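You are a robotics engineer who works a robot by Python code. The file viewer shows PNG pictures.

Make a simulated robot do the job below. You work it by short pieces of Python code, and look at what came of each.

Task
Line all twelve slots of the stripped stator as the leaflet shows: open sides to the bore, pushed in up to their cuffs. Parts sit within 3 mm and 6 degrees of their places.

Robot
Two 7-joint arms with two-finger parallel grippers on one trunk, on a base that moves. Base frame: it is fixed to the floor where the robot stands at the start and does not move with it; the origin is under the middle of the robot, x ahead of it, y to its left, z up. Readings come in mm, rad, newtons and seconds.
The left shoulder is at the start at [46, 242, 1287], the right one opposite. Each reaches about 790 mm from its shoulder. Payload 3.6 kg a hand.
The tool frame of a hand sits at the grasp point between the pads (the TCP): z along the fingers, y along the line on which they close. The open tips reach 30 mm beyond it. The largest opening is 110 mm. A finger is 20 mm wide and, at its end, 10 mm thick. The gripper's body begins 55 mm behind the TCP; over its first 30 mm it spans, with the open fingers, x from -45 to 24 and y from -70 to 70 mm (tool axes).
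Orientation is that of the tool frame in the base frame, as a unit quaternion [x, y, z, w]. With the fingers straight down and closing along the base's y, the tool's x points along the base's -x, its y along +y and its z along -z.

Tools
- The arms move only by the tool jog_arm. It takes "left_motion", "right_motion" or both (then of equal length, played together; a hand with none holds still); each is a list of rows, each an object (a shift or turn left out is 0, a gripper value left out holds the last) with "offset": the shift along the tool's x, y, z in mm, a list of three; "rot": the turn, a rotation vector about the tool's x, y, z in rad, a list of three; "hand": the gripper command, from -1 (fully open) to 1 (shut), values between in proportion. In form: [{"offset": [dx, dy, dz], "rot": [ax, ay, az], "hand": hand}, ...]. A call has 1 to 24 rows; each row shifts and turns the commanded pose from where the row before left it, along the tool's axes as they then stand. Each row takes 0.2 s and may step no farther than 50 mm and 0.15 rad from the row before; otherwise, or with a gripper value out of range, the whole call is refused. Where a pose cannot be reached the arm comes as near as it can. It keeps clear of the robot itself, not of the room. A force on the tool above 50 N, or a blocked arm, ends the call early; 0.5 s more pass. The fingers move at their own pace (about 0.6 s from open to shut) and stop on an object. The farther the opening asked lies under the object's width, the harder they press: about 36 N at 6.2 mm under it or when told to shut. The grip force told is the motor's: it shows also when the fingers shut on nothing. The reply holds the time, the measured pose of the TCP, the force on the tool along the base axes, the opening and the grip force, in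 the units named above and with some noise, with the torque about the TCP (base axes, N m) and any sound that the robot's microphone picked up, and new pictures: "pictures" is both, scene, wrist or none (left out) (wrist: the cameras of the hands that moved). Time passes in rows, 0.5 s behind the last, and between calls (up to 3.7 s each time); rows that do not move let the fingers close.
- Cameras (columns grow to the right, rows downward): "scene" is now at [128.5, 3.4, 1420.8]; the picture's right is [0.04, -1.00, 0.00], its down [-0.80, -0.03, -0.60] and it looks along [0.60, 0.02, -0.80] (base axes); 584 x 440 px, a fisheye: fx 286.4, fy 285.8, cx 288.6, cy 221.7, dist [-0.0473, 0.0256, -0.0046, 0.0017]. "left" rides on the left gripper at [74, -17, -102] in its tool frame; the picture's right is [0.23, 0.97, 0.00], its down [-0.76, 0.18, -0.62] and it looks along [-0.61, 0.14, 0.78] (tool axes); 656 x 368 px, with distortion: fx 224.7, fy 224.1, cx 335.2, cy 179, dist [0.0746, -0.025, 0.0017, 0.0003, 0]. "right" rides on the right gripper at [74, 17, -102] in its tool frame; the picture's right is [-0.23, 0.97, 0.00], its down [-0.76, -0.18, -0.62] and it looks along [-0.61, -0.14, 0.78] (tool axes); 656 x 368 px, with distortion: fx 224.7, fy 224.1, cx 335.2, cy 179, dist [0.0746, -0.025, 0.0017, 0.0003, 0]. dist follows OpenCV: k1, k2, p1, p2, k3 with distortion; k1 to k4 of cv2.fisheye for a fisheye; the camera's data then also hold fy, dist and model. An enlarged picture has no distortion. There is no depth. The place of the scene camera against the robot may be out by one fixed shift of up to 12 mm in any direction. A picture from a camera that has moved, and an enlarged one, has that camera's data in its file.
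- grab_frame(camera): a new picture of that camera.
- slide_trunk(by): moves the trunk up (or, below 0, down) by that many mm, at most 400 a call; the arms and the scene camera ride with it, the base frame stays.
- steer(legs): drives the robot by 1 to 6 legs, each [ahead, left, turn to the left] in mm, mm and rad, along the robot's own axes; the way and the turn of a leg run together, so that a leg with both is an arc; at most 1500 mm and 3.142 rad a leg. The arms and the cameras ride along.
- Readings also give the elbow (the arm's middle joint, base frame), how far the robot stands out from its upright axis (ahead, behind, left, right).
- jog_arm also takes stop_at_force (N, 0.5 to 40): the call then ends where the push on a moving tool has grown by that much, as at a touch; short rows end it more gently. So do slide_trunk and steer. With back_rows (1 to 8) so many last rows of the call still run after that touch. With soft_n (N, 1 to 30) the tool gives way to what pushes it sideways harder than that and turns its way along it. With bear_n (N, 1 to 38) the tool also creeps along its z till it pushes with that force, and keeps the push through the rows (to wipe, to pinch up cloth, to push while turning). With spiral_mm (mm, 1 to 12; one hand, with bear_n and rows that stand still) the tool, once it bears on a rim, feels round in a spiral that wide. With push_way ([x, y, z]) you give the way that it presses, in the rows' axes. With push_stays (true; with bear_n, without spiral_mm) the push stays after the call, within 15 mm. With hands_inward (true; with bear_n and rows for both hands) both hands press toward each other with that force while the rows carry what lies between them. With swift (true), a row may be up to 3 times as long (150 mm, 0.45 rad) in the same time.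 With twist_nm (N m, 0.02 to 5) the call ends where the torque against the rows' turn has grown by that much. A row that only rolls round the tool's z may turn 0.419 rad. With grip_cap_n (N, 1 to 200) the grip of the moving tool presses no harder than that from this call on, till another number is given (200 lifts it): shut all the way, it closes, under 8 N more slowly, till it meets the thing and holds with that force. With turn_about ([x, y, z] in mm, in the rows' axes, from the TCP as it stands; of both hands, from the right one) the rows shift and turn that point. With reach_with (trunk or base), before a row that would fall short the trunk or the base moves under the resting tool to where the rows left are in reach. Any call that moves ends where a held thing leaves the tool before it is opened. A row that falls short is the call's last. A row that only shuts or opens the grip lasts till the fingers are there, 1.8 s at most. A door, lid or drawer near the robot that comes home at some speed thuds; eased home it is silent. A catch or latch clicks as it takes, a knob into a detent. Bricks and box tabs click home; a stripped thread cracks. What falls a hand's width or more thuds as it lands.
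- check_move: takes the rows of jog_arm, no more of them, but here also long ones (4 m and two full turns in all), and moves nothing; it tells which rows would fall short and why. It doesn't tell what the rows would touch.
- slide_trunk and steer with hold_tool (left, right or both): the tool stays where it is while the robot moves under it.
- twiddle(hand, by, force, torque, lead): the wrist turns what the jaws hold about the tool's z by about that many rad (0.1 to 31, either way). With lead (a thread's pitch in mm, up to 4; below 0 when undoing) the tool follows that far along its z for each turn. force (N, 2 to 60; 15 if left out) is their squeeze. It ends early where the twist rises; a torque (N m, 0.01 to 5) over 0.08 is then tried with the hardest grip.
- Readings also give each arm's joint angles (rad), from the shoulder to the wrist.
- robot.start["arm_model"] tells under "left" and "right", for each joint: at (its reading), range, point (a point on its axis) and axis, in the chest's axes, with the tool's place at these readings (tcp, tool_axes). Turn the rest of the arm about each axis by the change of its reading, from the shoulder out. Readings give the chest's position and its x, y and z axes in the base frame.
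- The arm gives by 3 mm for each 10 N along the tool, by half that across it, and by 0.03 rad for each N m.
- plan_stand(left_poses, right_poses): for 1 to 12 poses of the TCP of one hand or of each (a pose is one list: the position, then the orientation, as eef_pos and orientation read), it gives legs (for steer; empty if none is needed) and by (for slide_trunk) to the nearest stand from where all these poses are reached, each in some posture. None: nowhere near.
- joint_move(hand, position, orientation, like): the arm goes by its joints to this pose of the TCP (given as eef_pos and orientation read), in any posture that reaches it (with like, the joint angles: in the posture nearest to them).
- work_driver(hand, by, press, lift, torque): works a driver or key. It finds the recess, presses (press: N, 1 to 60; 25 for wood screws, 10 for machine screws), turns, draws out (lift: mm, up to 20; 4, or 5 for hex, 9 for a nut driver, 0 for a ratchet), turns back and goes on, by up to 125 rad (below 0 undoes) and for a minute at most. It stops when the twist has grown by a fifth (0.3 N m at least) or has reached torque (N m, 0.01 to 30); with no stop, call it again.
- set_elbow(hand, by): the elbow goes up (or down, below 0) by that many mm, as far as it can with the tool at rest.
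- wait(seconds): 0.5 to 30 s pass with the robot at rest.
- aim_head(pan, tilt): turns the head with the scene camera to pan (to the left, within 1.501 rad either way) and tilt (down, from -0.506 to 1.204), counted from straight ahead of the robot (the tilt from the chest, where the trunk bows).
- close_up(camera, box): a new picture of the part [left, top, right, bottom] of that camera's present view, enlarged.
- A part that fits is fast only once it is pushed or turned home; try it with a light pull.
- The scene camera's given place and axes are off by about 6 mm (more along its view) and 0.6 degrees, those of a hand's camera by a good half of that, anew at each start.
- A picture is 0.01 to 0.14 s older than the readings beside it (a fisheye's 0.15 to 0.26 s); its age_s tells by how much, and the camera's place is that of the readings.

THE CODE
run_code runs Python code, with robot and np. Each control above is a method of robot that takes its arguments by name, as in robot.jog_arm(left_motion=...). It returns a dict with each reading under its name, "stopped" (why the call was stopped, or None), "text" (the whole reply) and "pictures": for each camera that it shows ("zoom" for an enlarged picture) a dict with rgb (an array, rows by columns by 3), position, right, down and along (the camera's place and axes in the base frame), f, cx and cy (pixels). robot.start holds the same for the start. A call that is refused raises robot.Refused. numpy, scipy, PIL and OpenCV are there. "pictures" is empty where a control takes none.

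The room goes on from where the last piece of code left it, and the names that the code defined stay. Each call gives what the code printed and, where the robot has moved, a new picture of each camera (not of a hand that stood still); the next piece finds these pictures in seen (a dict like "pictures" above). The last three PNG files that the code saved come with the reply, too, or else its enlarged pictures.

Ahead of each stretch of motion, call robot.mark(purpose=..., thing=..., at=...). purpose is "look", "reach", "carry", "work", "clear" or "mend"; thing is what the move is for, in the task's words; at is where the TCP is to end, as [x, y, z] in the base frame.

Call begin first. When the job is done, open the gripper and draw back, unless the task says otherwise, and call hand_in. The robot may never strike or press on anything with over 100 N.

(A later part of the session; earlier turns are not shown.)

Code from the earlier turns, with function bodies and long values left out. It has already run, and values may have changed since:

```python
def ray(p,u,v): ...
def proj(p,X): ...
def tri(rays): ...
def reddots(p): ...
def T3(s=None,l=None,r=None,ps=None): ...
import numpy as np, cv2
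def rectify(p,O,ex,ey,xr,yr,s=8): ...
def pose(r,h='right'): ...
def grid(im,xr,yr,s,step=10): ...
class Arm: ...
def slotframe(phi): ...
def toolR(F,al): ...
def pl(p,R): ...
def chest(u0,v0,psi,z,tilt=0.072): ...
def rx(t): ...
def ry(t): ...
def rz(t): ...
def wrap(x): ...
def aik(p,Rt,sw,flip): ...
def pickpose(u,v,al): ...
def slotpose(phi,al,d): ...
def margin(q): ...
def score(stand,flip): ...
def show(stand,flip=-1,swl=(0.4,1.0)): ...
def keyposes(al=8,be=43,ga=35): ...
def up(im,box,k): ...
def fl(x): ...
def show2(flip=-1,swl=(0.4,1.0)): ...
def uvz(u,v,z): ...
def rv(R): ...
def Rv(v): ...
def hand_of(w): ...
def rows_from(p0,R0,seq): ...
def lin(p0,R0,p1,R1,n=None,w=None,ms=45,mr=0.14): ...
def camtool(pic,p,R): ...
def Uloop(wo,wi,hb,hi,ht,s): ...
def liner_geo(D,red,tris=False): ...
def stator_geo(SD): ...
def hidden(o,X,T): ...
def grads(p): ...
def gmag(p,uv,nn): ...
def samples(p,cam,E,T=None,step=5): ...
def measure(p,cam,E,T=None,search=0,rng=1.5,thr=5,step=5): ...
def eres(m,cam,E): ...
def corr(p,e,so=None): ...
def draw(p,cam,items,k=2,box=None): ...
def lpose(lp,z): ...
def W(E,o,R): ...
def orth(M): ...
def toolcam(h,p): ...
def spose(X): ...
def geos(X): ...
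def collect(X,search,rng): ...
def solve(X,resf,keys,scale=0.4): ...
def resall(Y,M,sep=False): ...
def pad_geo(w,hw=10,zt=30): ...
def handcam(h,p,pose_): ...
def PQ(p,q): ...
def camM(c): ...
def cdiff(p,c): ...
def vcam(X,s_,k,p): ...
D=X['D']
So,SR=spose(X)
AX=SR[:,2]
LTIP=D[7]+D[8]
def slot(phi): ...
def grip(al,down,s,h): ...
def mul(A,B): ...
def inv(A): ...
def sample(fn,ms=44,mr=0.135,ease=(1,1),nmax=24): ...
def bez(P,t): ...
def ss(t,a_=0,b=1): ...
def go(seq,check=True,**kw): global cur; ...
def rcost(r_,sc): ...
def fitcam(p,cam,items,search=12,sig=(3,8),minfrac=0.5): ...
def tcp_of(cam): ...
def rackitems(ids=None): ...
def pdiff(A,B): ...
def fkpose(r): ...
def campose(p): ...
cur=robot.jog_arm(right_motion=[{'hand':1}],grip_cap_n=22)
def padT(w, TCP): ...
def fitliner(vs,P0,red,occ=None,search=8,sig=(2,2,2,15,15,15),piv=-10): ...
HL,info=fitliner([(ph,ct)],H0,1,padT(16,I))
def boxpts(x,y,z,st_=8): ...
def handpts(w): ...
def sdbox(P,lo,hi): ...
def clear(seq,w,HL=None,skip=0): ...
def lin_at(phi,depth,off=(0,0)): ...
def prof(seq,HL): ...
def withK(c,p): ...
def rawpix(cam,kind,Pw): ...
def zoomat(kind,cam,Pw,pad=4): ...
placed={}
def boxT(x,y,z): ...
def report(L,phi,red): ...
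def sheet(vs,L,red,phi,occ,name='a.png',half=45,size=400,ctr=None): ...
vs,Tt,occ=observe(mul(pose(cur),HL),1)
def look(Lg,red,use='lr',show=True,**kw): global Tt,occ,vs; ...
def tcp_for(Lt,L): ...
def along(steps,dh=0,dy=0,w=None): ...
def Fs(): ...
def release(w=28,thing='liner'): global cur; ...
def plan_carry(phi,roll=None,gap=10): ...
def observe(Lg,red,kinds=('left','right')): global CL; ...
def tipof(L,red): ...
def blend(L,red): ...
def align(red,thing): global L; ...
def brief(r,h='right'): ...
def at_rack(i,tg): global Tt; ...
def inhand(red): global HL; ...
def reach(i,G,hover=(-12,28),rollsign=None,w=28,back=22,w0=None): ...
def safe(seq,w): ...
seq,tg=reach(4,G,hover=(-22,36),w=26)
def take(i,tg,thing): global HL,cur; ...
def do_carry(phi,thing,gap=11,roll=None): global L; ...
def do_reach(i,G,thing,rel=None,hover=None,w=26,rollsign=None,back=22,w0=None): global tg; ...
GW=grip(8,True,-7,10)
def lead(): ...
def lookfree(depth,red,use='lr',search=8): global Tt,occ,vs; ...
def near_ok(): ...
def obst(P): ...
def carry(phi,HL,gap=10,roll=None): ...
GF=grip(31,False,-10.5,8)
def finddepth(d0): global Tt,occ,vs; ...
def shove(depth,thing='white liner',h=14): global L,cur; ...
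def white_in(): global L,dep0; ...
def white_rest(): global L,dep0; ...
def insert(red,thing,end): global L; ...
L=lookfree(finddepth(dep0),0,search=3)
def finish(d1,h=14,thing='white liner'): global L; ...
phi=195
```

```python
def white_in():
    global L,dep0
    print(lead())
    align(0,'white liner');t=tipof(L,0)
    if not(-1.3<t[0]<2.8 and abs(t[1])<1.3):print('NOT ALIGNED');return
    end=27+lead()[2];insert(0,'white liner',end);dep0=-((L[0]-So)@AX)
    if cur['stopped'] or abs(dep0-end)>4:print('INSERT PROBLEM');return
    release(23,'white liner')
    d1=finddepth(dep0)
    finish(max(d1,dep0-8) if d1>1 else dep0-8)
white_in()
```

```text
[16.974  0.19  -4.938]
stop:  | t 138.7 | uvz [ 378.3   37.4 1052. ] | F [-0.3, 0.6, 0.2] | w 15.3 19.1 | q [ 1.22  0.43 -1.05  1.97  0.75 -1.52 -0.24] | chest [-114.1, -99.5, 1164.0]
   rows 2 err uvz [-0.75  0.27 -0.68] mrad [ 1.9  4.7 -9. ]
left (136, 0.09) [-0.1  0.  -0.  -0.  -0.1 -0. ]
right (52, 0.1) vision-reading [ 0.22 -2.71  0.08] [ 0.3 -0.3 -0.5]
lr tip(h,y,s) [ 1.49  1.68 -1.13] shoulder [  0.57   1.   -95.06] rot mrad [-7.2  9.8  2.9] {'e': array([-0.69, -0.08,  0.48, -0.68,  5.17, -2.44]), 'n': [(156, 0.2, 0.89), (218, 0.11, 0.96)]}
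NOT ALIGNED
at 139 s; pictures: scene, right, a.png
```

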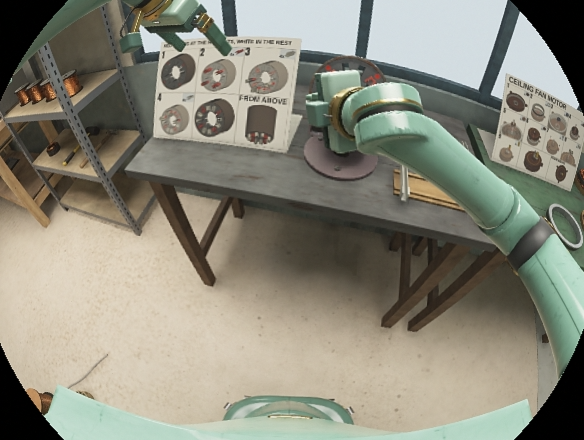

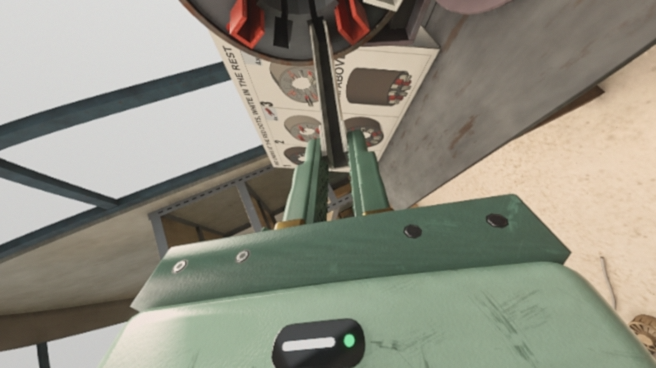

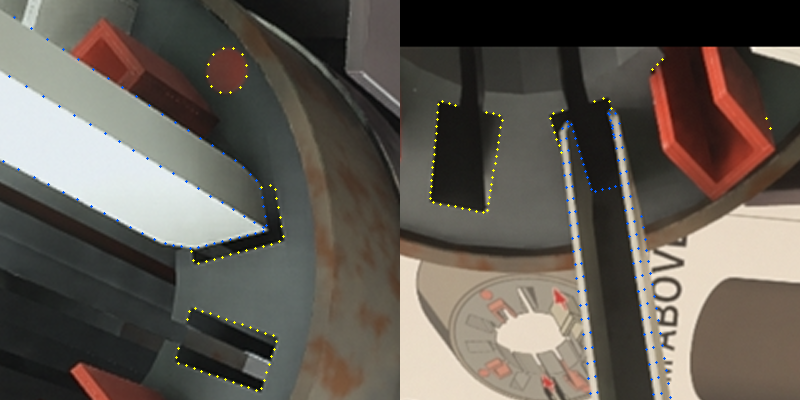

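```python
def nudge(g=0.7):
    global L
    Lb=blend(L,0);t=tipof(Lb,0);T1=tcp_for(lin_at(phi,LTIP+max(1.2,min(-t[2],1.6)),(0.5,0)),Lb);p0,R0=pose(cur)
    seq=[(p0+g*(T1[0]-p0),R0@Rv(g*rv(R0.T@T1[1])),None)]
    robot.mark(purpose='carry',thing='white liner to its slot',at=fl(seq[-1][0]))
    go(seq);L=look(lin_at(phi,LTIP+1.2),0)
def aligned():
    t=tipof(L,0);return -1.2<t[0]<2.6 and abs(t[1])<1.15
def white_rest():
    global L,dep0
    end=27+lead()[2];insert(0,'white liner',end);dep0=-((L[0]-So)@AX)
    if cur['stopped'] or abs(dep0-end)>4:print('INSERT PROBLEM');return
    release(23,'white liner')
    d1=finddepth(dep0)
    finish(max(d1,dep0-8))
def white_in():
    print(lead())
    align(0,'white liner')
    if not aligned():nudge()
    if not aligned():print('NOT ALIGNED');return
    white_rest()
nudge()
if aligned():white_rest()
```

```text
stop:  | t 139.1 | uvz [ 378.1   37.2 1052. ] | F [-0.2, -0.2, -0.7] | w 15.3 19.0 | q [ 1.22  0.43 -1.06  1.98  0.74 -1.5  -0.25] | chest [-114.1, -99.5, 1164.0]
   rows 1 err uvz [-0.39 -0.46 -0.52] mrad [ 2.8 -6.5  4.1]
left (137, 0.1) [ 0.  -0.   0.  -0.   0.1  0.1]
right (52, 0.15) vision-reading [ 0.18 -3.3  -0.07] [ 0.3  0.1 -1.1]
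lr tip(h,y,s) [ 1.2   0.6  -0.62] shoulder [  1.16   1.04 -94.55] rot mrad [4.7 0.5 1.9] {'e': array([-0.55, -0.08,  1.25, -0.55,  3.08, -1.9 ]), 'n': [(155, 0.23, 0.89), (206, 0.16, 0.91)]}
stop: stopped in row 6 (right hand): the force on the tool changed by as much as was asked; the  | t 142.8 | uvz [ 445.9   38.9 1030.7] | F [0.3, -0.1, -1.6] | w 15.3 19.6 | q [ 1.25  0.42 -1.07  1.72  0.7  -1.23 -0.43] | chest [-113.6, -99.5, 1164.9]
   rows 6 err uvz [-0.64  0.12  2.66] mrad [-1.9  0.1  1.4]
F [-0.2  1.4  0.8] [-0.06, 0.05, -0.02]
left (144, 0.1) [ 0.  -0.   0.2 -0.   0.1  0.1]
right (106, 0.11) vision-reading [-1.56 -3.01 -0.68] [-0.5  0.2 -0.7]
lr tip(h,y,s) [-0.15  0.16 68.13] shoulder [ -0.24  -0.95 -25.8 ] rot mrad [-11.8   0.9  -4.7] {'e': array([ -0.47,   0.01,   0.45, -11.97,   2.93,  -2.32]), 'n': [(97, 0.21, 0.75), (82, 0.1, 0.92)]}
INSERT PROBLEM
at 143 s; pictures: scene, right, a.png
```

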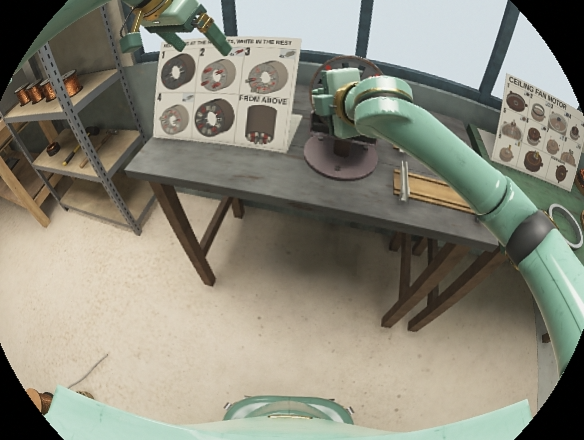

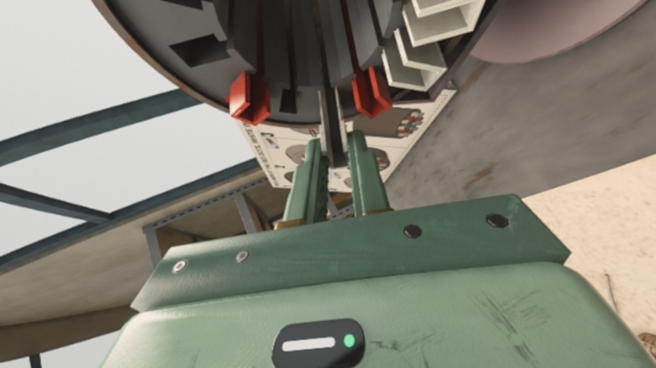

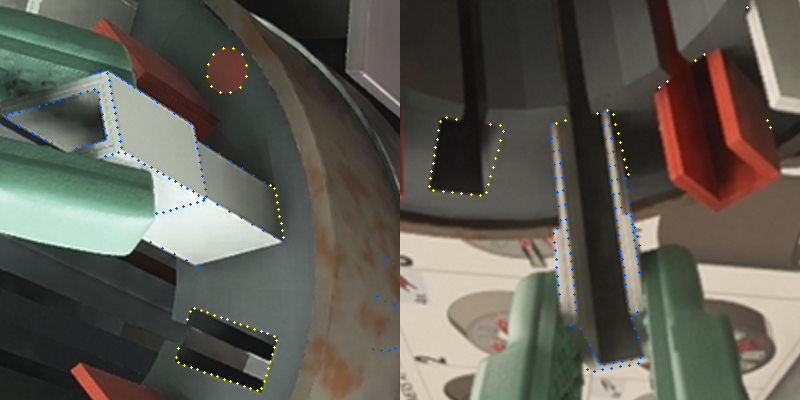

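```python
release(23,'white liner')
d1=finddepth(dep0)
finish(max(d1,dep0-8))
```

```text
released 23.5 None
left (157, 0.1) [-0.1 -0.1 -0.1  0.1 -0.2 -0.1]
right (113, 0.11) vision-reading [-1.48 -2.28 -0.21] [-0.7 -0.5 -0.6]
depth 23.5 [3.6 4.1 3.8 3.7 3.4 3.5 3.3 3.3 3.2 3.4 3.8 4.5 4.9 3.7 3.6]
stop:  | t 144.2 | uvz [ 425.8   41.8 1038. ] | F [0.4, 0.2, 0.4] | w 23.5 0.1 | q [ 1.24  0.41 -1.07  1.78  0.7  -1.31 -0.38] | chest [-113.7, -99.5, 1164.9]
   rows 2 err uvz [-1.71  0.5   0.33] mrad [0. 0. 0.]
left (159, 0.1) [ 0.   0.  -0.2 -0.1 -0.2 -0.1]
right (89, 0.1) vision-reading [ 1.21 -2.62 -1.78] [-1.1 -0.6 -0.5]
depth 23.5 [3.7 4.3 3.9 3.9 3.5 3.6 3.4 3.5 3.5 3.8 4.1 4.8 5.5 4.1]
left (160, 0.1) [ 0.  -0.  -0.  -0.1  0.  -0.1]
right (87, 0.1) vision-reading [ 1.18 -2.64 -1.78] [-1.1 -0.6 -0.5]
lr tip(h,y,s) [-0.5   0.44 70.51] shoulder [ -0.68   0.45 -23.42] rot mrad [ 0.1  1.9 -4. ] [(117, 0.31, 0.75), (112, 0.12, 0.94)]
leading tip edge [ 14.1  -1.5 -49.6]
stop: stopped in row 6 (right hand): the force on the tool changed by as much as was asked; the  | t 147.3 | uvz [ 451.2   41.  1027.4] | F [-3.3, -0.7, 1.0] | w 3.5 0.1 | q [ 1.25  0.4  -1.07  1.67  0.68 -1.18 -0.46] | chest [-114.1, -99.8, 1163.6]
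   rows 6 err uvz [-8.17 -0.51  1.49] mrad [ 2.1 -4.4  3.4]
F [-0.7  0.  -3.5]
left (142, 0.1) [ 0.2 -0.  -0.1  0.1 -0.1  0.1]
right (100, 0.11) vision-reading [ 0.72 -1.99  0.12] [ 0.4 -0.8 -0.1]
lr tip(h,y,s) [-0.52  0.38 94.02] shoulder [-0.61  0.36  0.09] rot mrad [-0.2  1.  -7.5] [(80, 0.29, 0.61), (55, 0.18, 0.92)]
leading tip edge [ 14.2  -2.  -23.2]
at 147 s; pictures: scene, right, a.png
```

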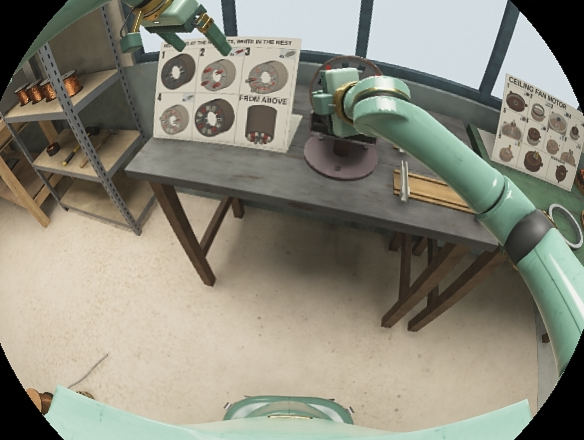

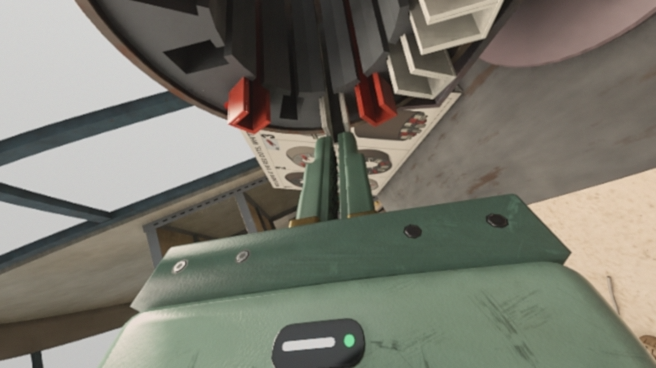

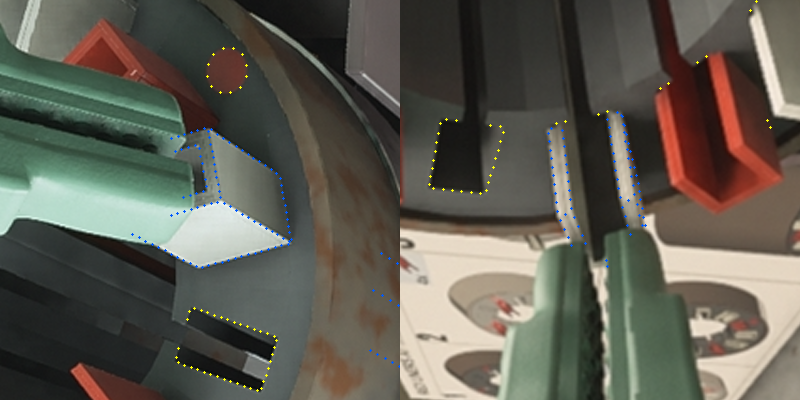

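```python
placed[195]=lin_at(195,0)
BIAS=uvz(-2.0,-0.1,-2.2)
do_reach(0,GW,'white liner',back=12,rollsign=1,w=30)
```

```text
roll 1.78
['cu14', 'cu42', 'cu53', 'cu58', 'cu58', 'cu59', 'cu62', 'cu67', 'cu74', 'cr74', 'cr72', 'cr69', 'cr66', 'li53', 'li29', 'li18']
stop:  | t 150.9 | uvz [ 385.6 -165.6  889.3] | F [0.5, 0.0, -0.4] | w 30.6 0.1 | q [ 0.25  0.38 -0.51  1.97 -0.5  -1.08  1.42] | chest [-113.7, -99.9, 1163.8]
   rows 16 err uvz [1.48 0.09 1.64] mrad [ 1.3  1.7 -2.9]
(216, 0.38) vision-reading [-2.11 -0.72 -2.08] [ 0.8  0.4 -2.5] vision-target [-20.64  -0.52  39.76] [ 2.1  2.1 -5.4]
at 151 s; pictures: scene, right, a.png
```

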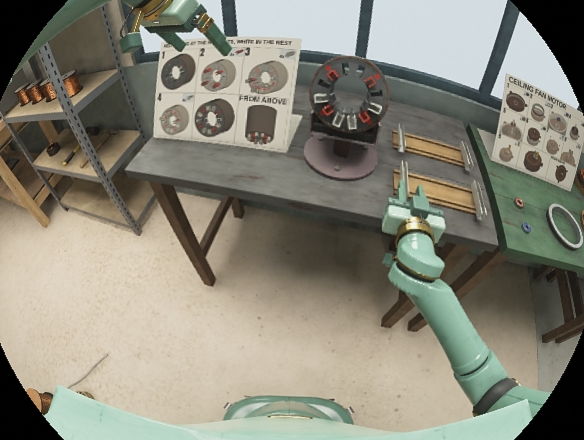

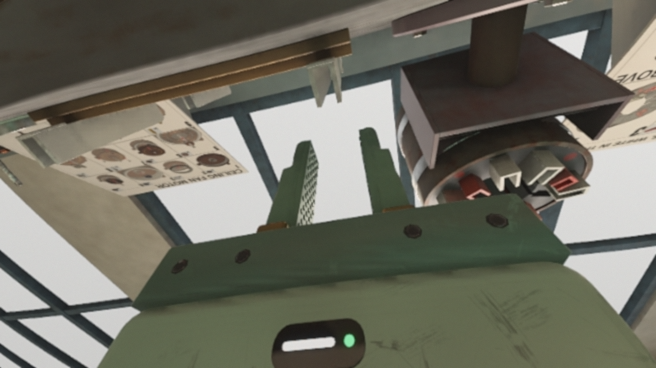

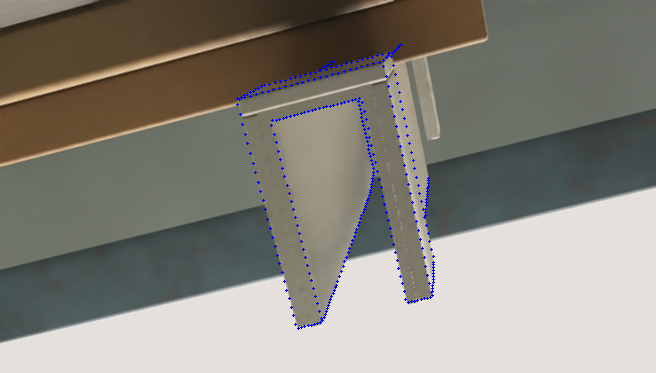

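```python
take(0,tg,'white liner');phi=15
BIAS=uvz(-1.7,-1.2,-1.5)
do_carry(phi,'white liner')
```

```text
stop:  | t 152.8 | uvz [ 406.2 -164.6  848.4] | F [0.4, 0.1, 0.8] | w 15.4 21.4 | q [ 0.28  0.36 -0.52  1.79 -0.63 -0.95  1.52] | chest [-113.7, -99.9, 1163.8]
   rows 5 err uvz [ 0.01  0.39 -1.15] mrad [0.2 4.  3.3]
18 {('fing', 'table'): (19, 0), ('body', 'table'): (23, 0), ('liner', 'cuffs'): (6, 16), ('liner', 'stator'): (6, 17)}
stator [61, 61, 58, 54, 52, 49, 46, 45, 45, 46, 48, 50, 52, 51, 35, 22, 11, 6] cuffs [145, 114, 93, 81, 72, 64, 57, 51, 47, 43, 41, 39, 37, 35, 18, 7, 6, 6]
stop:  | t 156.9 | uvz [ 377.8  -56.6 1081.8] | F [-0.1, -0.2, 0.2] | w 15.3 22.2 | q [ 0.96  0.13 -0.79  2.02  0.37 -2.33 -0.18] | chest [-113.9, -100.2, 1163.8]
   rows 18 err uvz [-1.46  0.41  0.28] mrad [-0.6 -0.2 -2.4]
in hand {'e': array([-0.52,  0.12,  0.16, -4.14,  0.56,  0.47]), 'n': [(187, 0.23, 0.87)]}
left (132, 0.1) [-0.1  0.   0.2 -0.2  0.2 -0. ]
right (112, 0.1) vision-reading [-0.77 -0.7  -1.03] [ 1.  -0.3 -0.2]
lr tip(h,y,s) [  0.38   1.34 -10.93] shoulder [   0.64    1.02 -104.86] rot mrad [-3.4 -2.8  0.4] {'e': array([ 0.21,  0.13,  0.67,  0.62, -1.07, -1.31]), 'n': [(199, 0.21, 0.93), (163, 0.2, 0.9)]}
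from hand tip(h,y,s) [  0.28   1.28 -11.61] shoulder [   0.45    0.9  -105.54] rot mrad [-4.1 -1.7  1.7]
at 157 s; pictures: scene, right, b.png, a.png
```

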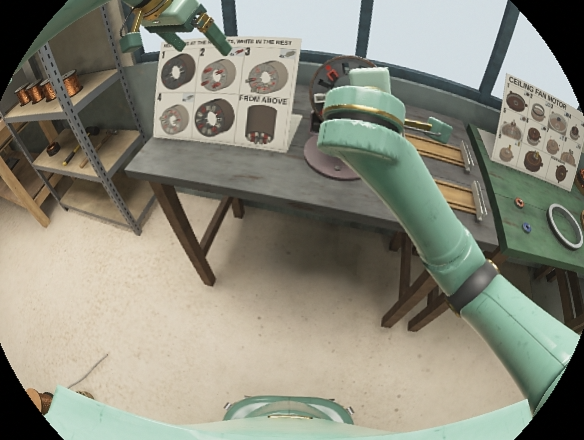

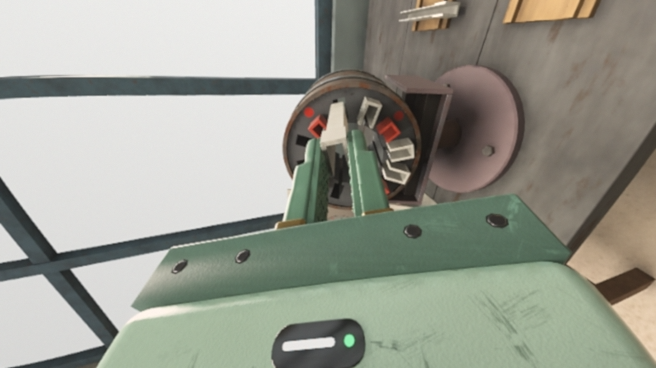

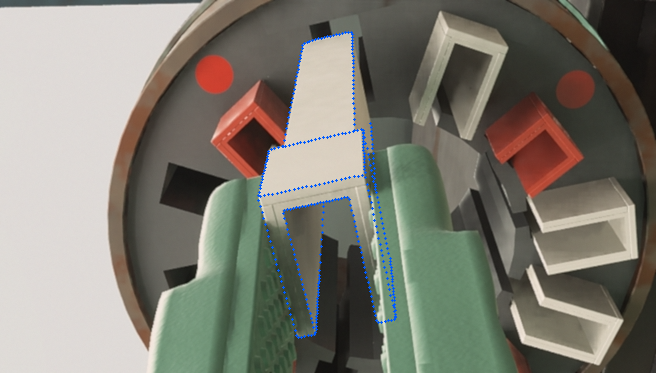

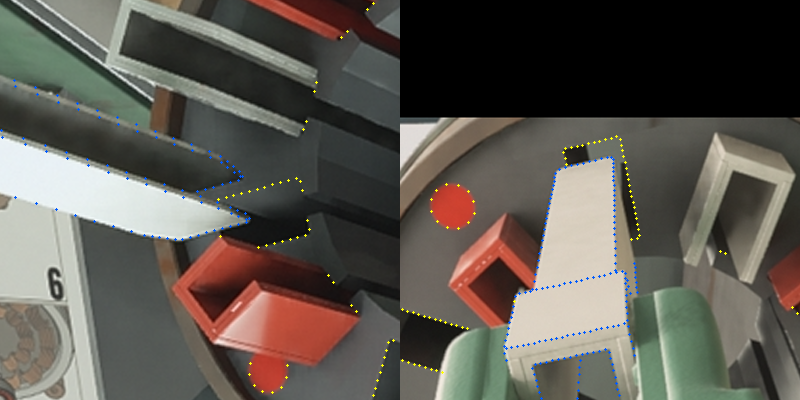

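```python
def align(red,thing):
    global L
    Lb=blend(L,red);t=tipof(Lb,red);F=slot(phi)[1];c=np.array([D[2]/2,0,LTIP]);seq=[]
    for gap,k in ((min(5.5,-t[2]),0.4),(2.4,0.15)):
        Lt=lin_at(phi,LTIP+gap,(0.5+k*(t[0]-0.5),k*t[1]));R=F@Rv(0.3*rv(F.T@Lb[1]))
        seq.append(tcp_for((Lt[0]+F@c-R@c,R),Lb))
    robot.mark(purpose='carry',thing=thing+' to its slot',at=fl(seq[-1][0]))
    go(seq);L=look(lin_at(phi,LTIP+2),red)
white_in()
```

```text
[19.144 -0.147 -5.74 ]
stop:  | t 157.7 | uvz [ 386.5  -57.8 1077.2] | F [-0.1, 0.1, -0.4] | w 15.3 22.2 | q [ 0.97  0.16 -0.81  2.    0.39 -2.3  -0.15] | chest [-114.0, -100.3, 1164.2]
   rows 2 err uvz [ 0.96 -0.94 -0.99] mrad [ 0.5 -3.  -1. ]
left (127, 0.1) [-0.2  0.1 -0.  -0.2 -0.2 -0. ]
right (101, 0.11) vision-reading [-1.33 -0.68  0.39] [ 1.7 -0.6 -0.1]
lr tip(h,y,s) [-0.66  0.82 -2.12] shoulder [ -0.45   0.5  -96.06] rot mrad [-3.4 -2.2 -1. ] {'e': array([ 0.23,  0.15,  0.73,  1.1 , -0.69, -3.36]), 'n': [(225, 0.19, 0.95), (163, 0.22, 0.8)]}
stop:  | t 161.3 | uvz [ 457.2  -57.2 1052.8] | F [-0.5, 1.6, 1.3] | w 15.3 21.7 | q [ 1.08  0.25 -0.87  1.74  0.35 -1.99 -0.17] | chest [-114.1, -100.1, 1164.2]
   rows 7 err uvz [0.51 0.33 1.55] mrad [0.  3.5 1.2]
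F [ 1.3  1.7 -0.3] [0.05, 0.01, 0.07]
left (129, 0.1) [ 0.2 -0.1  0.1  0.2  0.3  0.1]
right (75, 0.13) vision-reading [-1.77 -1.66 -1.1 ] [ 0.2 -0.6 -0. ]
lr tip(h,y,s) [-0.67 -0.8  72.59] shoulder [ -0.6   -0.21 -21.34] rot mrad [ 6.3 -0.8 -4.6] {'e': array([ 0.19,  0.11,  0.58,  3.56, -2.68, -4.13]), 'n': [(100, 0.18, 0.94), (102, 0.39, 0.93)]}
released 23.1 None
left (134, 0.09) [-0.3  0.  -0.  -0.1 -0.3  0. ]
right (48, 0.1) vision-reading [-1.52 -1.93 -1.12] [ 0.3 -0.1 -0.3]
depth 17.5 [3.4 3.6 3.7 3.5 3.6 4.  4.2 4.2 4.2 5.2 4.2 3.7 3.2]
stop:  | t 162.8 | uvz [ 440.7  -62.8 1059.7] | F [-0.4, -0.5, 0.0] | w 23.1 0.1 | q [ 1.06  0.25 -0.86  1.81  0.38 -2.07 -0.16] | chest [-113.9, -100.2, 1164.2]
   rows 2 err uvz [-0.78 -0.38 -0.53] mrad [-1.1 -0.4  1.4]
left (135, 0.1) [ 0.1 -0.1  0.1  0.1  0.2  0.1]
right (47, 0.15) vision-reading [-0.15 -0.12 -1.49] [ 1.7  0.3 -0.5]
depth 17.5 [3.3 3.4 3.5 3.5 3.9 4.1 4.3 4.5 4.5 6.  4.2]
left (135, 0.1) [-0.  0.  0.  0.  0.  0.]
right (46, 0.13) vision-reading [-0.16 -0.13 -1.49] [ 1.7  0.2 -0.4]
lr tip(h,y,s) [ 0.23 -0.71 76.41] shoulder [  0.33  -0.54 -17.52] rot mrad [ 1.8 -1.  -5.7] [(138, 0.19, 0.93), (149, 0.3, 0.96)]
leading tip edge [ 14.3  -0.4 -43.9]
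stop: stopped in row 6 (right hand): the force on the tool changed by as much as was asked; the  | t 165.3 | uvz [ 461.1  -60.8 1053.1] | F [-4.1, -2.7, 0.2] | w 4.3 0.1 | q [ 1.09  0.26 -0.88  1.73  0.35 -1.98 -0.16] | chest [-114.3, -99.3, 1165.2]
   rows 6 err uvz [-6.51  1.84  2.8 ] mrad [ 0.7 -5.1 -9. ]
F [-0.5 -1.6 -4.6]
left (128, 0.1) [-0.3  0.  -0.3  0.  -0.6 -0.1]
right (74, 0.1) vision-reading [-1.45 -1.79 -0.8 ] [ 1.2 -0.1 -0.4]
lr tip(h,y,s) [ 0.15 -0.29 94.16] shoulder [ 0.27 -0.3   0.23] rot mrad [ -0.2  -1.2 -10.1] [(75, 0.17, 0.91), (25, 0.17, 0.96)]
leading tip edge [ 14.1   0.7 -23.9]
at 165 s; pictures: scene, right, a.png
```

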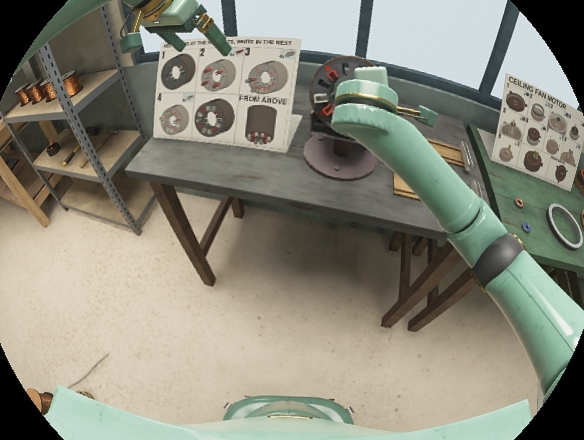

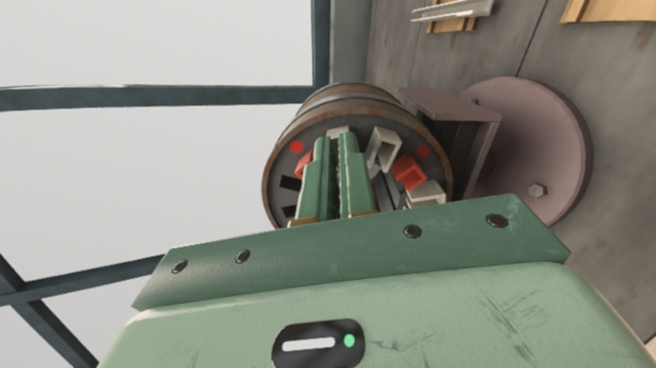

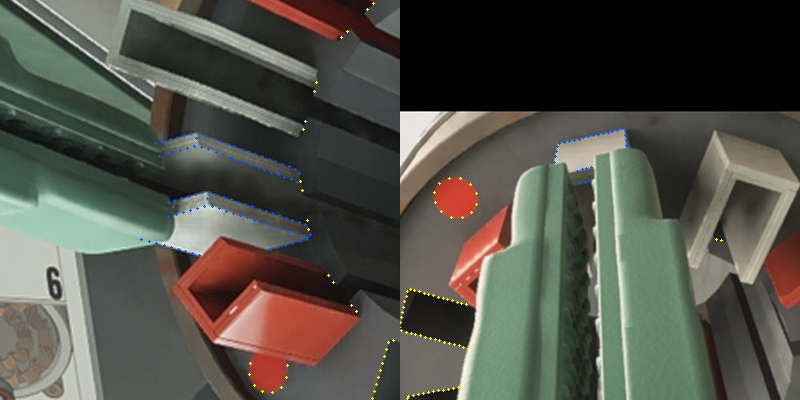

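```python
placed[15]=lin_at(15,0)
BIAS=uvz(-2.0,-0.1,-2.2)
do_reach(5,GW,'white liner',back=12,rollsign=1,w=30)
near_ok()
take(5,tg,'white liner');phi=75
BIAS=uvz(-1.5,-1.3,-1.2)
s_=carry(phi,HL,11);print(len(s_))
```

```text
roll 1.85
['cu13', 'cu42', 'cu61', 'cu81', 'st101', 'cr116', 'cr131', 'cr146', 'ta135', 'ta124', 'ta114', 'ta104', 'li85', 'li52', 'li28', 'li18']
stop:  | t 169.0 | uvz [ 386.  -377.8  887.4] | F [0.2, -0.9, -0.1] | w 30.5 0.1 | q [-0.12  0.57  0.13  1.98 -0.19 -0.49  1.03] | chest [-113.3, -100.2, 1163.3]
   rows 16 err uvz [ 2.2  -2.32 -0.26] mrad [-2.4  2.4  4.3]
(216, 0.36) vision-reading [-2.08  0.97 -2.19] [ 0.3 -0.5 -0.9] vision-target [-19.88  -1.24  37.75] [-2.1  2.   3.4]
stop:  | t 170.9 | uvz [ 406.3 -376.8  850.4] | F [-0.4, -0.4, 0.2] | w 15.3 21.0 | q [-0.03  0.5   0.1   1.81 -0.29 -0.36  0.99] | chest [-113.2, -100.1, 1163.2]
   rows 5 err uvz [ 0.49 -0.18  0.75] mrad [-3.1  3.7  5.2]
26
at 171 s; pictures: scene, right, a.png
```

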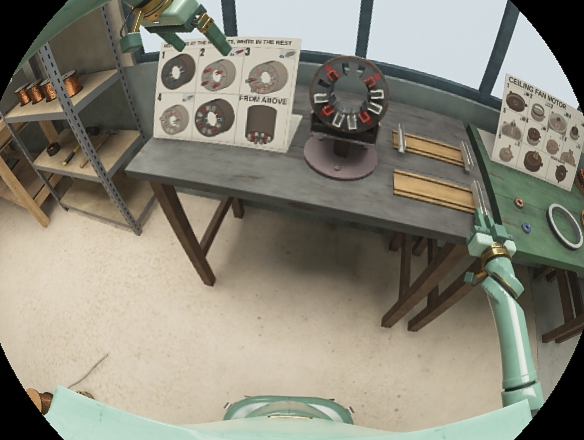

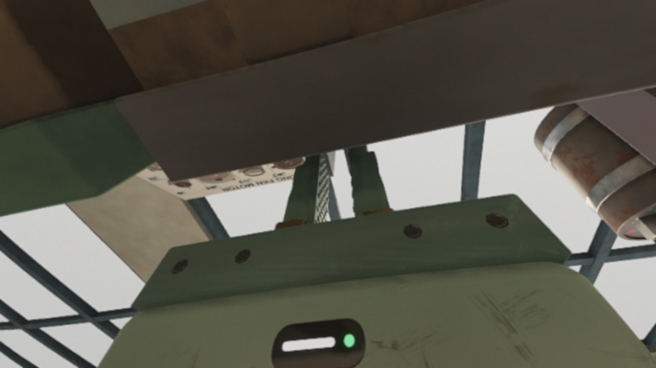

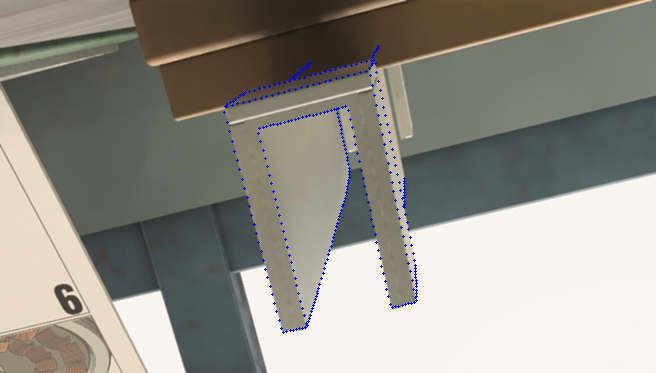

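```python
def do_carry(phi,thing,gap=11,roll=None):
    global L
    red=phi%90==45
    seq=carry(phi,HL,gap,roll);cl=clear(seq,16,HL,1);print(len(seq),cl)
    pf=[{k:round(float(v)) for k,v in obst(W(boxpts((0,15 if red else 23),(-7,7),(-22,94)),*mul(s[:2],HL))).items()} for s in seq]
    print('stator',[min(x['stator'],x['cradle']) for x in pf],'cuffs',[x['cuffs'] for x in pf])
    assert min(min(x['stator'],x['cradle'],x['cuffs']) for x in pf[:-3])>12 and min(v[0] for v in cl.values())>2
    ck=robot.check_move(right_motion=rows_from(*pose(cur),(seq if len(seq)<24 else seq[::2])+[mul(lin_at(phi,0),inv(HL))]))['text'];assert 'every' in ck,ck
    robot.mark(purpose='carry',thing=thing+' to its slot',at=fl(seq[-1][0]))
    if len(seq)>24:
        go(seq[:-3]);assert not cur['stopped'] and np.linalg.norm(pose(cur)[0]-seq[-4][0])<5
        go(seq[-3:])
    else:go(seq)
    inhand(red)
    L=look(mul(pose(cur),HL),red);print('from hand',report(mul(Tt,HL),phi,red))
do_carry(phi,'white liner')
```

```text
26 {('fing', 'table'): (21, 0), ('body', 'table'): (25, 0), ('liner', 'cuffs'): (10, 24), ('liner', 'stator'): (6, 25)}
stator [272, 263, 249, 235, 221, 207, 195, 180, 166, 152, 139, 125, 113, 100, 87, 76, 66, 59, 55, 54, 51, 44, 35, 22, 11, 6] cuffs [320, 298, 277, 259, 243, 227, 212, 198, 183, 168, 153, 139, 124, 110, 95, 80, 66, 53, 43, 38, 33, 26, 20, 11, 10, 10]
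stop:  | t 176.0 | uvz [ 363.8  -18.3 1126.1] | F [0.0, 0.1, -0.5] | w 15.2 21.0 | q [ 1.27  0.24 -1.09  2.03  0.73 -2.48 -0.8 ] | chest [-113.7, -100.1, 1164.8]
   rows 23 err uvz [-1.03 -0.15  0.84] mrad [ 6.1 -2.7 -3.7]
stop:  | t 176.8 | uvz [ 392.9  -18.  1114.2] | F [0.5, -0.2, -0.6] | w 15.2 21.3 | q [ 1.33  0.29 -1.16  1.94  0.68 -2.31 -0.83] | chest [-113.4, -100.0, 1164.7]
   rows 3 err uvz [ 0.87  0.1  -1.14] mrad [-3.4 -4.5 -6. ]
in hand {'e': array([ 0.52,  0.08, -0.29,  0.36,  5.84,  2.27]), 'n': [(197, 0.2, 0.91)]}
left (101, 0.1) [ 0.3  0.1  0.1 -0.2  0.4  0.1]
right (94, 0.1) vision-reading [-1.38 -0.49  0.57] [ 1.2 -0.4 -0.2]
lr tip(h,y,s) [  0.17   0.65 -10.06] shoulder [   0.2     1.13 -103.99] rot mrad [ 5.2 -0.3  1.8] {'e': array([ 0.2 ,  0.1 ,  0.61, -0.26,  0.33, -0.57]), 'n': [(226, 0.39, 0.84), (159, 0.2, 0.89)]}
from hand tip(h,y,s) [ -0.06   0.53 -10.66] shoulder [  -0.01    1.04 -104.6 ] rot mrad [ 5.4 -0.6  2.4]
at 177 s; pictures: scene, right, b.png, a.png
```

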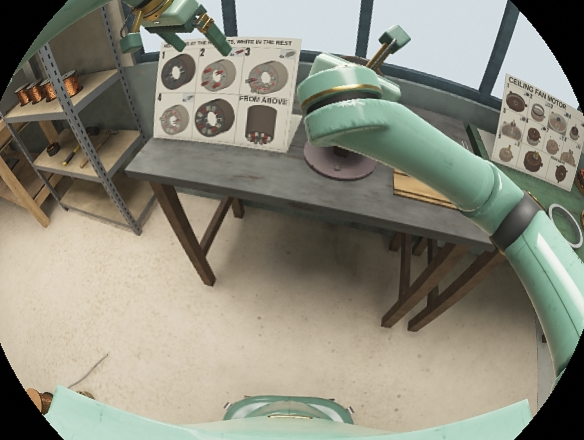

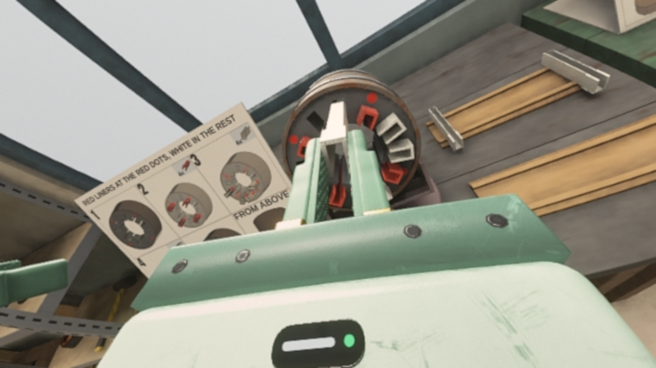

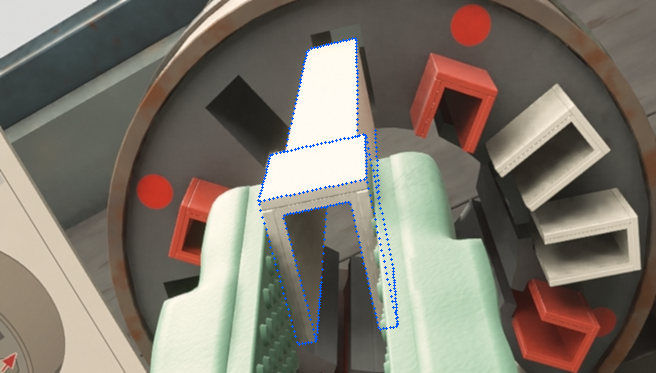

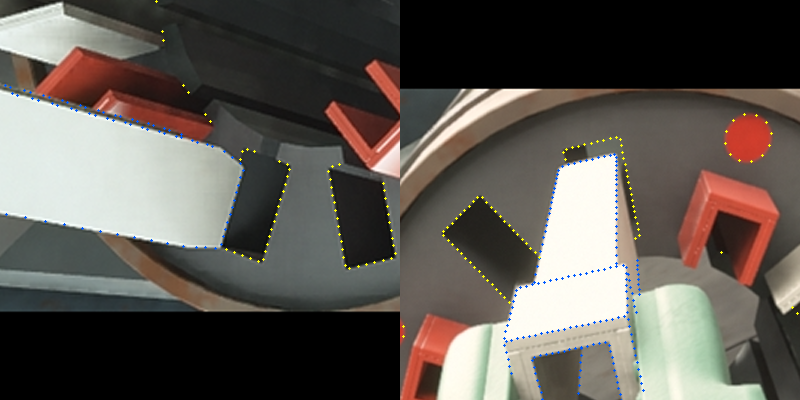

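```python
white_in()
```

```text
[19.997 -0.124 -4.676]
stop:  | t 177.6 | uvz [ 400.3  -19.1 1111.8] | F [0.8, -0.8, -0.1] | w 15.2 20.8 | q [ 1.35  0.31 -1.18  1.92  0.67 -2.26 -0.84] | chest [-113.5, -99.9, 1164.7]
   rows 2 err uvz [ 0.34 -0.15  0.68] mrad [2.6 3.4 8.2]
left (99, 0.1) [-0.1 -0.   0.  -0.  -0.1  0. ]
right (86, 0.1) vision-reading [-0.54 -1.05 -0.24] [ 0.7 -0.4 -0.8]
lr tip(h,y,s) [ 0.82  0.41 -1.33] shoulder [  0.2   -0.11 -95.26] rot mrad [-5.5  6.6 -0.6] {'e': array([ 0.21,  0.11,  0.53, -0.59,  1.59, -0.82]), 'n': [(213, 0.38, 0.78), (149, 0.19, 0.89)]}
stop:  | t 180.9 | uvz [ 468.5  -19.4 1088.3] | F [-1.7, 0.3, -2.0] | w 15.2 21.0 | q [ 1.45  0.35 -1.3   1.67  0.56 -1.9  -0.9 ] | chest [-113.5, -99.8, 1164.5]
   rows 6 err uvz [-0.41 -0.47  1.3 ] mrad [1.3 4.7 0.1]
F [ 2.5  0.3 -0.7] [-0.01, 0.12, 0.09]
left (94, 0.09) [ 0.2  0.  -0.1  0.  -0.1  0.1]
right (65, 0.11) vision-reading [-0.67 -1.27 -0.7 ] [ 1.1 -0.2 -1.3]
lr tip(h,y,s) [ 0.02 -0.11 70.93] shoulder [ -0.67  -0.5  -23.  ] rot mrad [-4.2  7.4  2.2] {'e': array([ 0.22,  0.14,  0.65, -5.45,  3.17,  0.21]), 'n': [(86, 0.63, 0.75), (94, 0.13, 0.9)]}
released 22.9 None
left (103, 0.1) [-0.1 -0.   0.1 -0.  -0.1  0. ]
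right (50, 0.12) vision-reading [-0.42 -0.71 -0.23] [ 0.4 -0.7 -0.2]
depth 18.0 [3.3 3.6 3.6 4.  4.2 4.4 5.  5.2 5.4 6.2 5.1 3.5 3.  3.2]
stop:  | t 182.5 | uvz [ 455.2  -20.3 1098.5] | F [-0.1, 0.5, 0.4] | w 22.9 0.0 | q [ 1.44  0.35 -1.27  1.73  0.59 -1.97 -0.9 ] | chest [-113.4, -99.9, 1164.5]
   rows 2 err uvz [ 0.46  2.41 -0.72] mrad [ 1.5 -0.5  1.2]
left (106, 0.1) [ 0. -0.  0.  0. -0. -0.]
right (54, 0.11) vision-reading [-0.87 -1.47 -1.5 ] [ 0.2  0.1 -0.3]
depth 18.0 [3.5 3.8 3.7 3.8 4.4 4.9 5.  4.8 5.2 6.4 4.5]
left (105, 0.1) [ 0.  -0.   0.   0.  -0.1 -0.1]
right (55, 0.11) vision-reading [-0.85 -1.47 -1.51] [ 0.2  0.1 -0.3]
lr tip(h,y,s) [ 0.42 -0.63 76.15] shoulder [  0.42  -0.54 -17.78] rot mrad [ 1.  -0.  -0.8] [(97, 0.38, 0.82), (131, 0.17, 0.92)]
leading tip edge [ 14.5  -0.7 -44.2]
stop: stopped in row 6 (right hand): the force on the tool changed by as much as was asked; the  | t 185.0 | uvz [ 473.8  -20.4 1090.4] | F [-2.4, -1.7, 1.2] | w 4.7 0.1 | q [ 1.45  0.35 -1.3   1.65  0.55 -1.88 -0.92] | chest [-113.8, -100.2, 1164.6]
   rows 6 err uvz [-7.59  1.07  1.17] mrad [-7.4  0.4 -0.9]
F [-0.3 -0.6 -3.1]
left (95, 0.1) [-0.1  0.1 -0.2 -0.  -0.4  0. ]
right (69, 0.12) vision-reading [-0.61 -1.39 -0.33] [ 0.9 -0.1 -0.4]
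lr tip(h,y,s) [ 0.13 -0.3  94.  ] shoulder [ 0.29 -0.24  0.06] rot mrad [ 0.6 -1.8 -1.3] [(73, 0.36, 0.78), (25, 0.31, 0.93)]
leading tip edge [ 14.5  -0.9 -24. ]
at 185 s; pictures: scene, right, a.png
```

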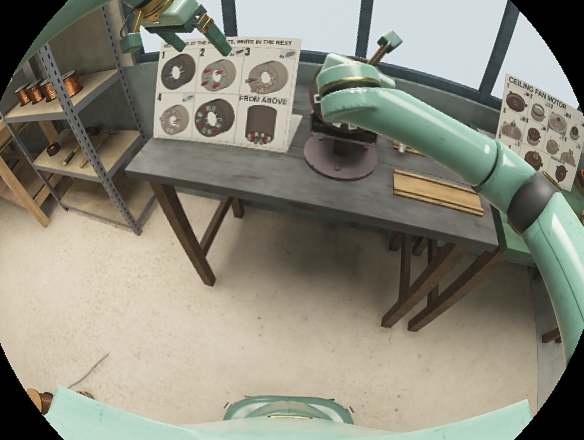

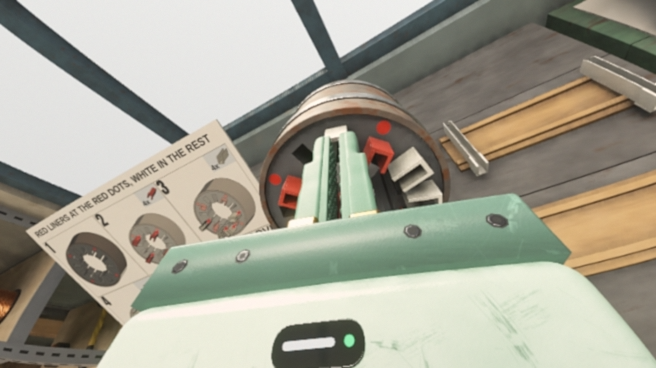

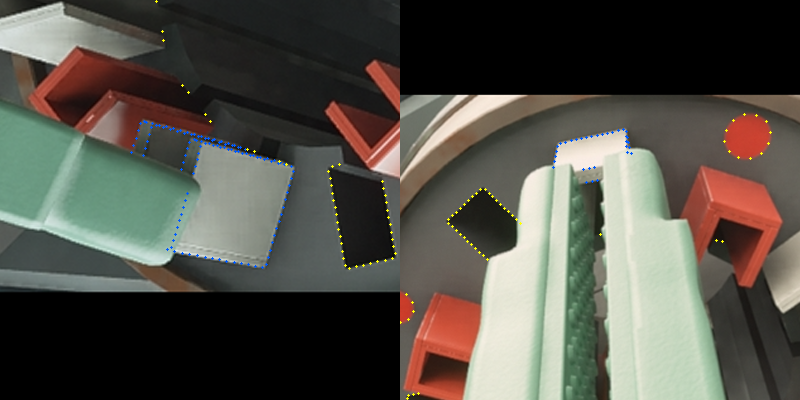

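```python
placed[75]=lin_at(75,0)
BIAS=uvz(-0.5,-0.9,0.2)
do_reach(11,GF,'white liner',back=12,w=30)
near_ok()
take(11,tg,'white liner');phi=105
BIAS=uvz(-2.0,-1.8,-2.0)
do_carry(phi,'white liner')
```

```text
roll -0.26
['cu14', 'cu44', 'cu58', 'cu71', 'cu95', 'st118', 'st146', 'st175', 'ta184', 'ta159', 'li126', 'li85', 'li43', 'li20', 'li11']
stop:  | t 188.6 | uvz [ 575.  -376.1  889.9] | F [-0.1, -0.3, -0.3] | w 30.0 0.1 | q [ 1.24  0.97 -1.34  1.23  0.59 -0.59 -1.86] | chest [-113.6, -100.4, 1165.3]
   rows 15 err uvz [ 2.31 -1.26  0.36] mrad [ 3.8  0.3 -0.9]
(251, 0.1) vision-reading [-1.49 -1.05  0.36] [-0.1  0.3 -2.8] vision-target [-10.68  -1.42  33.53] [ 3.7  0.6 -3.8]
stop:  | t 190.4 | uvz [ 585.7 -375.   856.7] | F [0.3, -0.4, -0.2] | w 15.3 21.8 | q [ 1.2   0.88 -1.34  1.08  0.51 -0.5  -1.87] | chest [-113.5, -100.3, 1165.3]
   rows 5 err uvz [ 0.05 -0.26  0.33] mrad [-3.   3.7 -3. ]
in hand {'e': array([ 0.34, -0.05,  0.1 , -0.84, -0.89,  0.33]), 'n': [(143, 0.41, 0.62)]}
27 {('fing', 'table'): (17, 0), ('body', 'table'): (34, 0), ('liner', 'cuffs'): (9, 26), ('liner', 'stator'): (6, 26)}
stator [272, 271, 266, 259, 251, 240, 229, 216, 204, 190, 176, 161, 143, 125, 108, 93, 79, 69, 62, 60, 60, 56, 46, 35, 22, 11, 6] cuffs [335, 317, 301, 284, 270, 259, 246, 234, 221, 207, 193, 178, 160, 141, 122, 103, 86, 70, 58, 47, 42, 38, 28, 19, 9, 9, 9]
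stop:  | t 195.7 | uvz [ 359.     7.1 1117.9] | F [0.6, 0.8, -0.2] | w 15.2 21.9 | q [ 0.97  0.25 -1.04  2.03 -0.23 -1.69  1.34] | chest [-113.5, -99.9, 1164.4]
   rows 24 err uvz [-3.47 -0.24 -0.5 ] mrad [ 2.8 -5.6  2.9]
stop:  | t 196.6 | uvz [ 389.9    7.4 1106.9] | F [0.2, 0.5, -0.7] | w 15.2 21.8 | q [ 1.    0.26 -1.03  1.93 -0.24 -1.59  1.36] | chest [-113.3, -99.9, 1164.4]
   rows 3 err uvz [ 0.22  0.11 -1.58] mrad [-1.7  5.1  4.4]
in hand {'e': array([-0.1 , -0.11,  0.32, -8.47, -0.6 ,  0.03]), 'n': [(220, 0.19, 0.96)]}
left (82, 0.1) [ 0.2 -0.1  0.2  0.   0.5  0.1]
right (31, 0.19) vision-reading [-2.28 -0.76 -2.38] [-0.3  0.   0.6]
lr tip(h,y,s) [ 1.99  3.13 -9.32] shoulder [   1.56    1.77 -103.24] rot mrad [-14.5   4.5  -4.7] {'e': array([-0.29, -0.04,  0.72, -0.88,  1.1 , -1.15]), 'n': [(203, 0.2, 0.94), (207, 0.21, 0.91)]}
from hand tip(h,y,s) [  2.17   3.09 -10.02] shoulder [   1.85    1.8  -103.95] rot mrad [-13.7   3.4  -3.6]
at 197 s; pictures: scene, right, b.png, a.png
```

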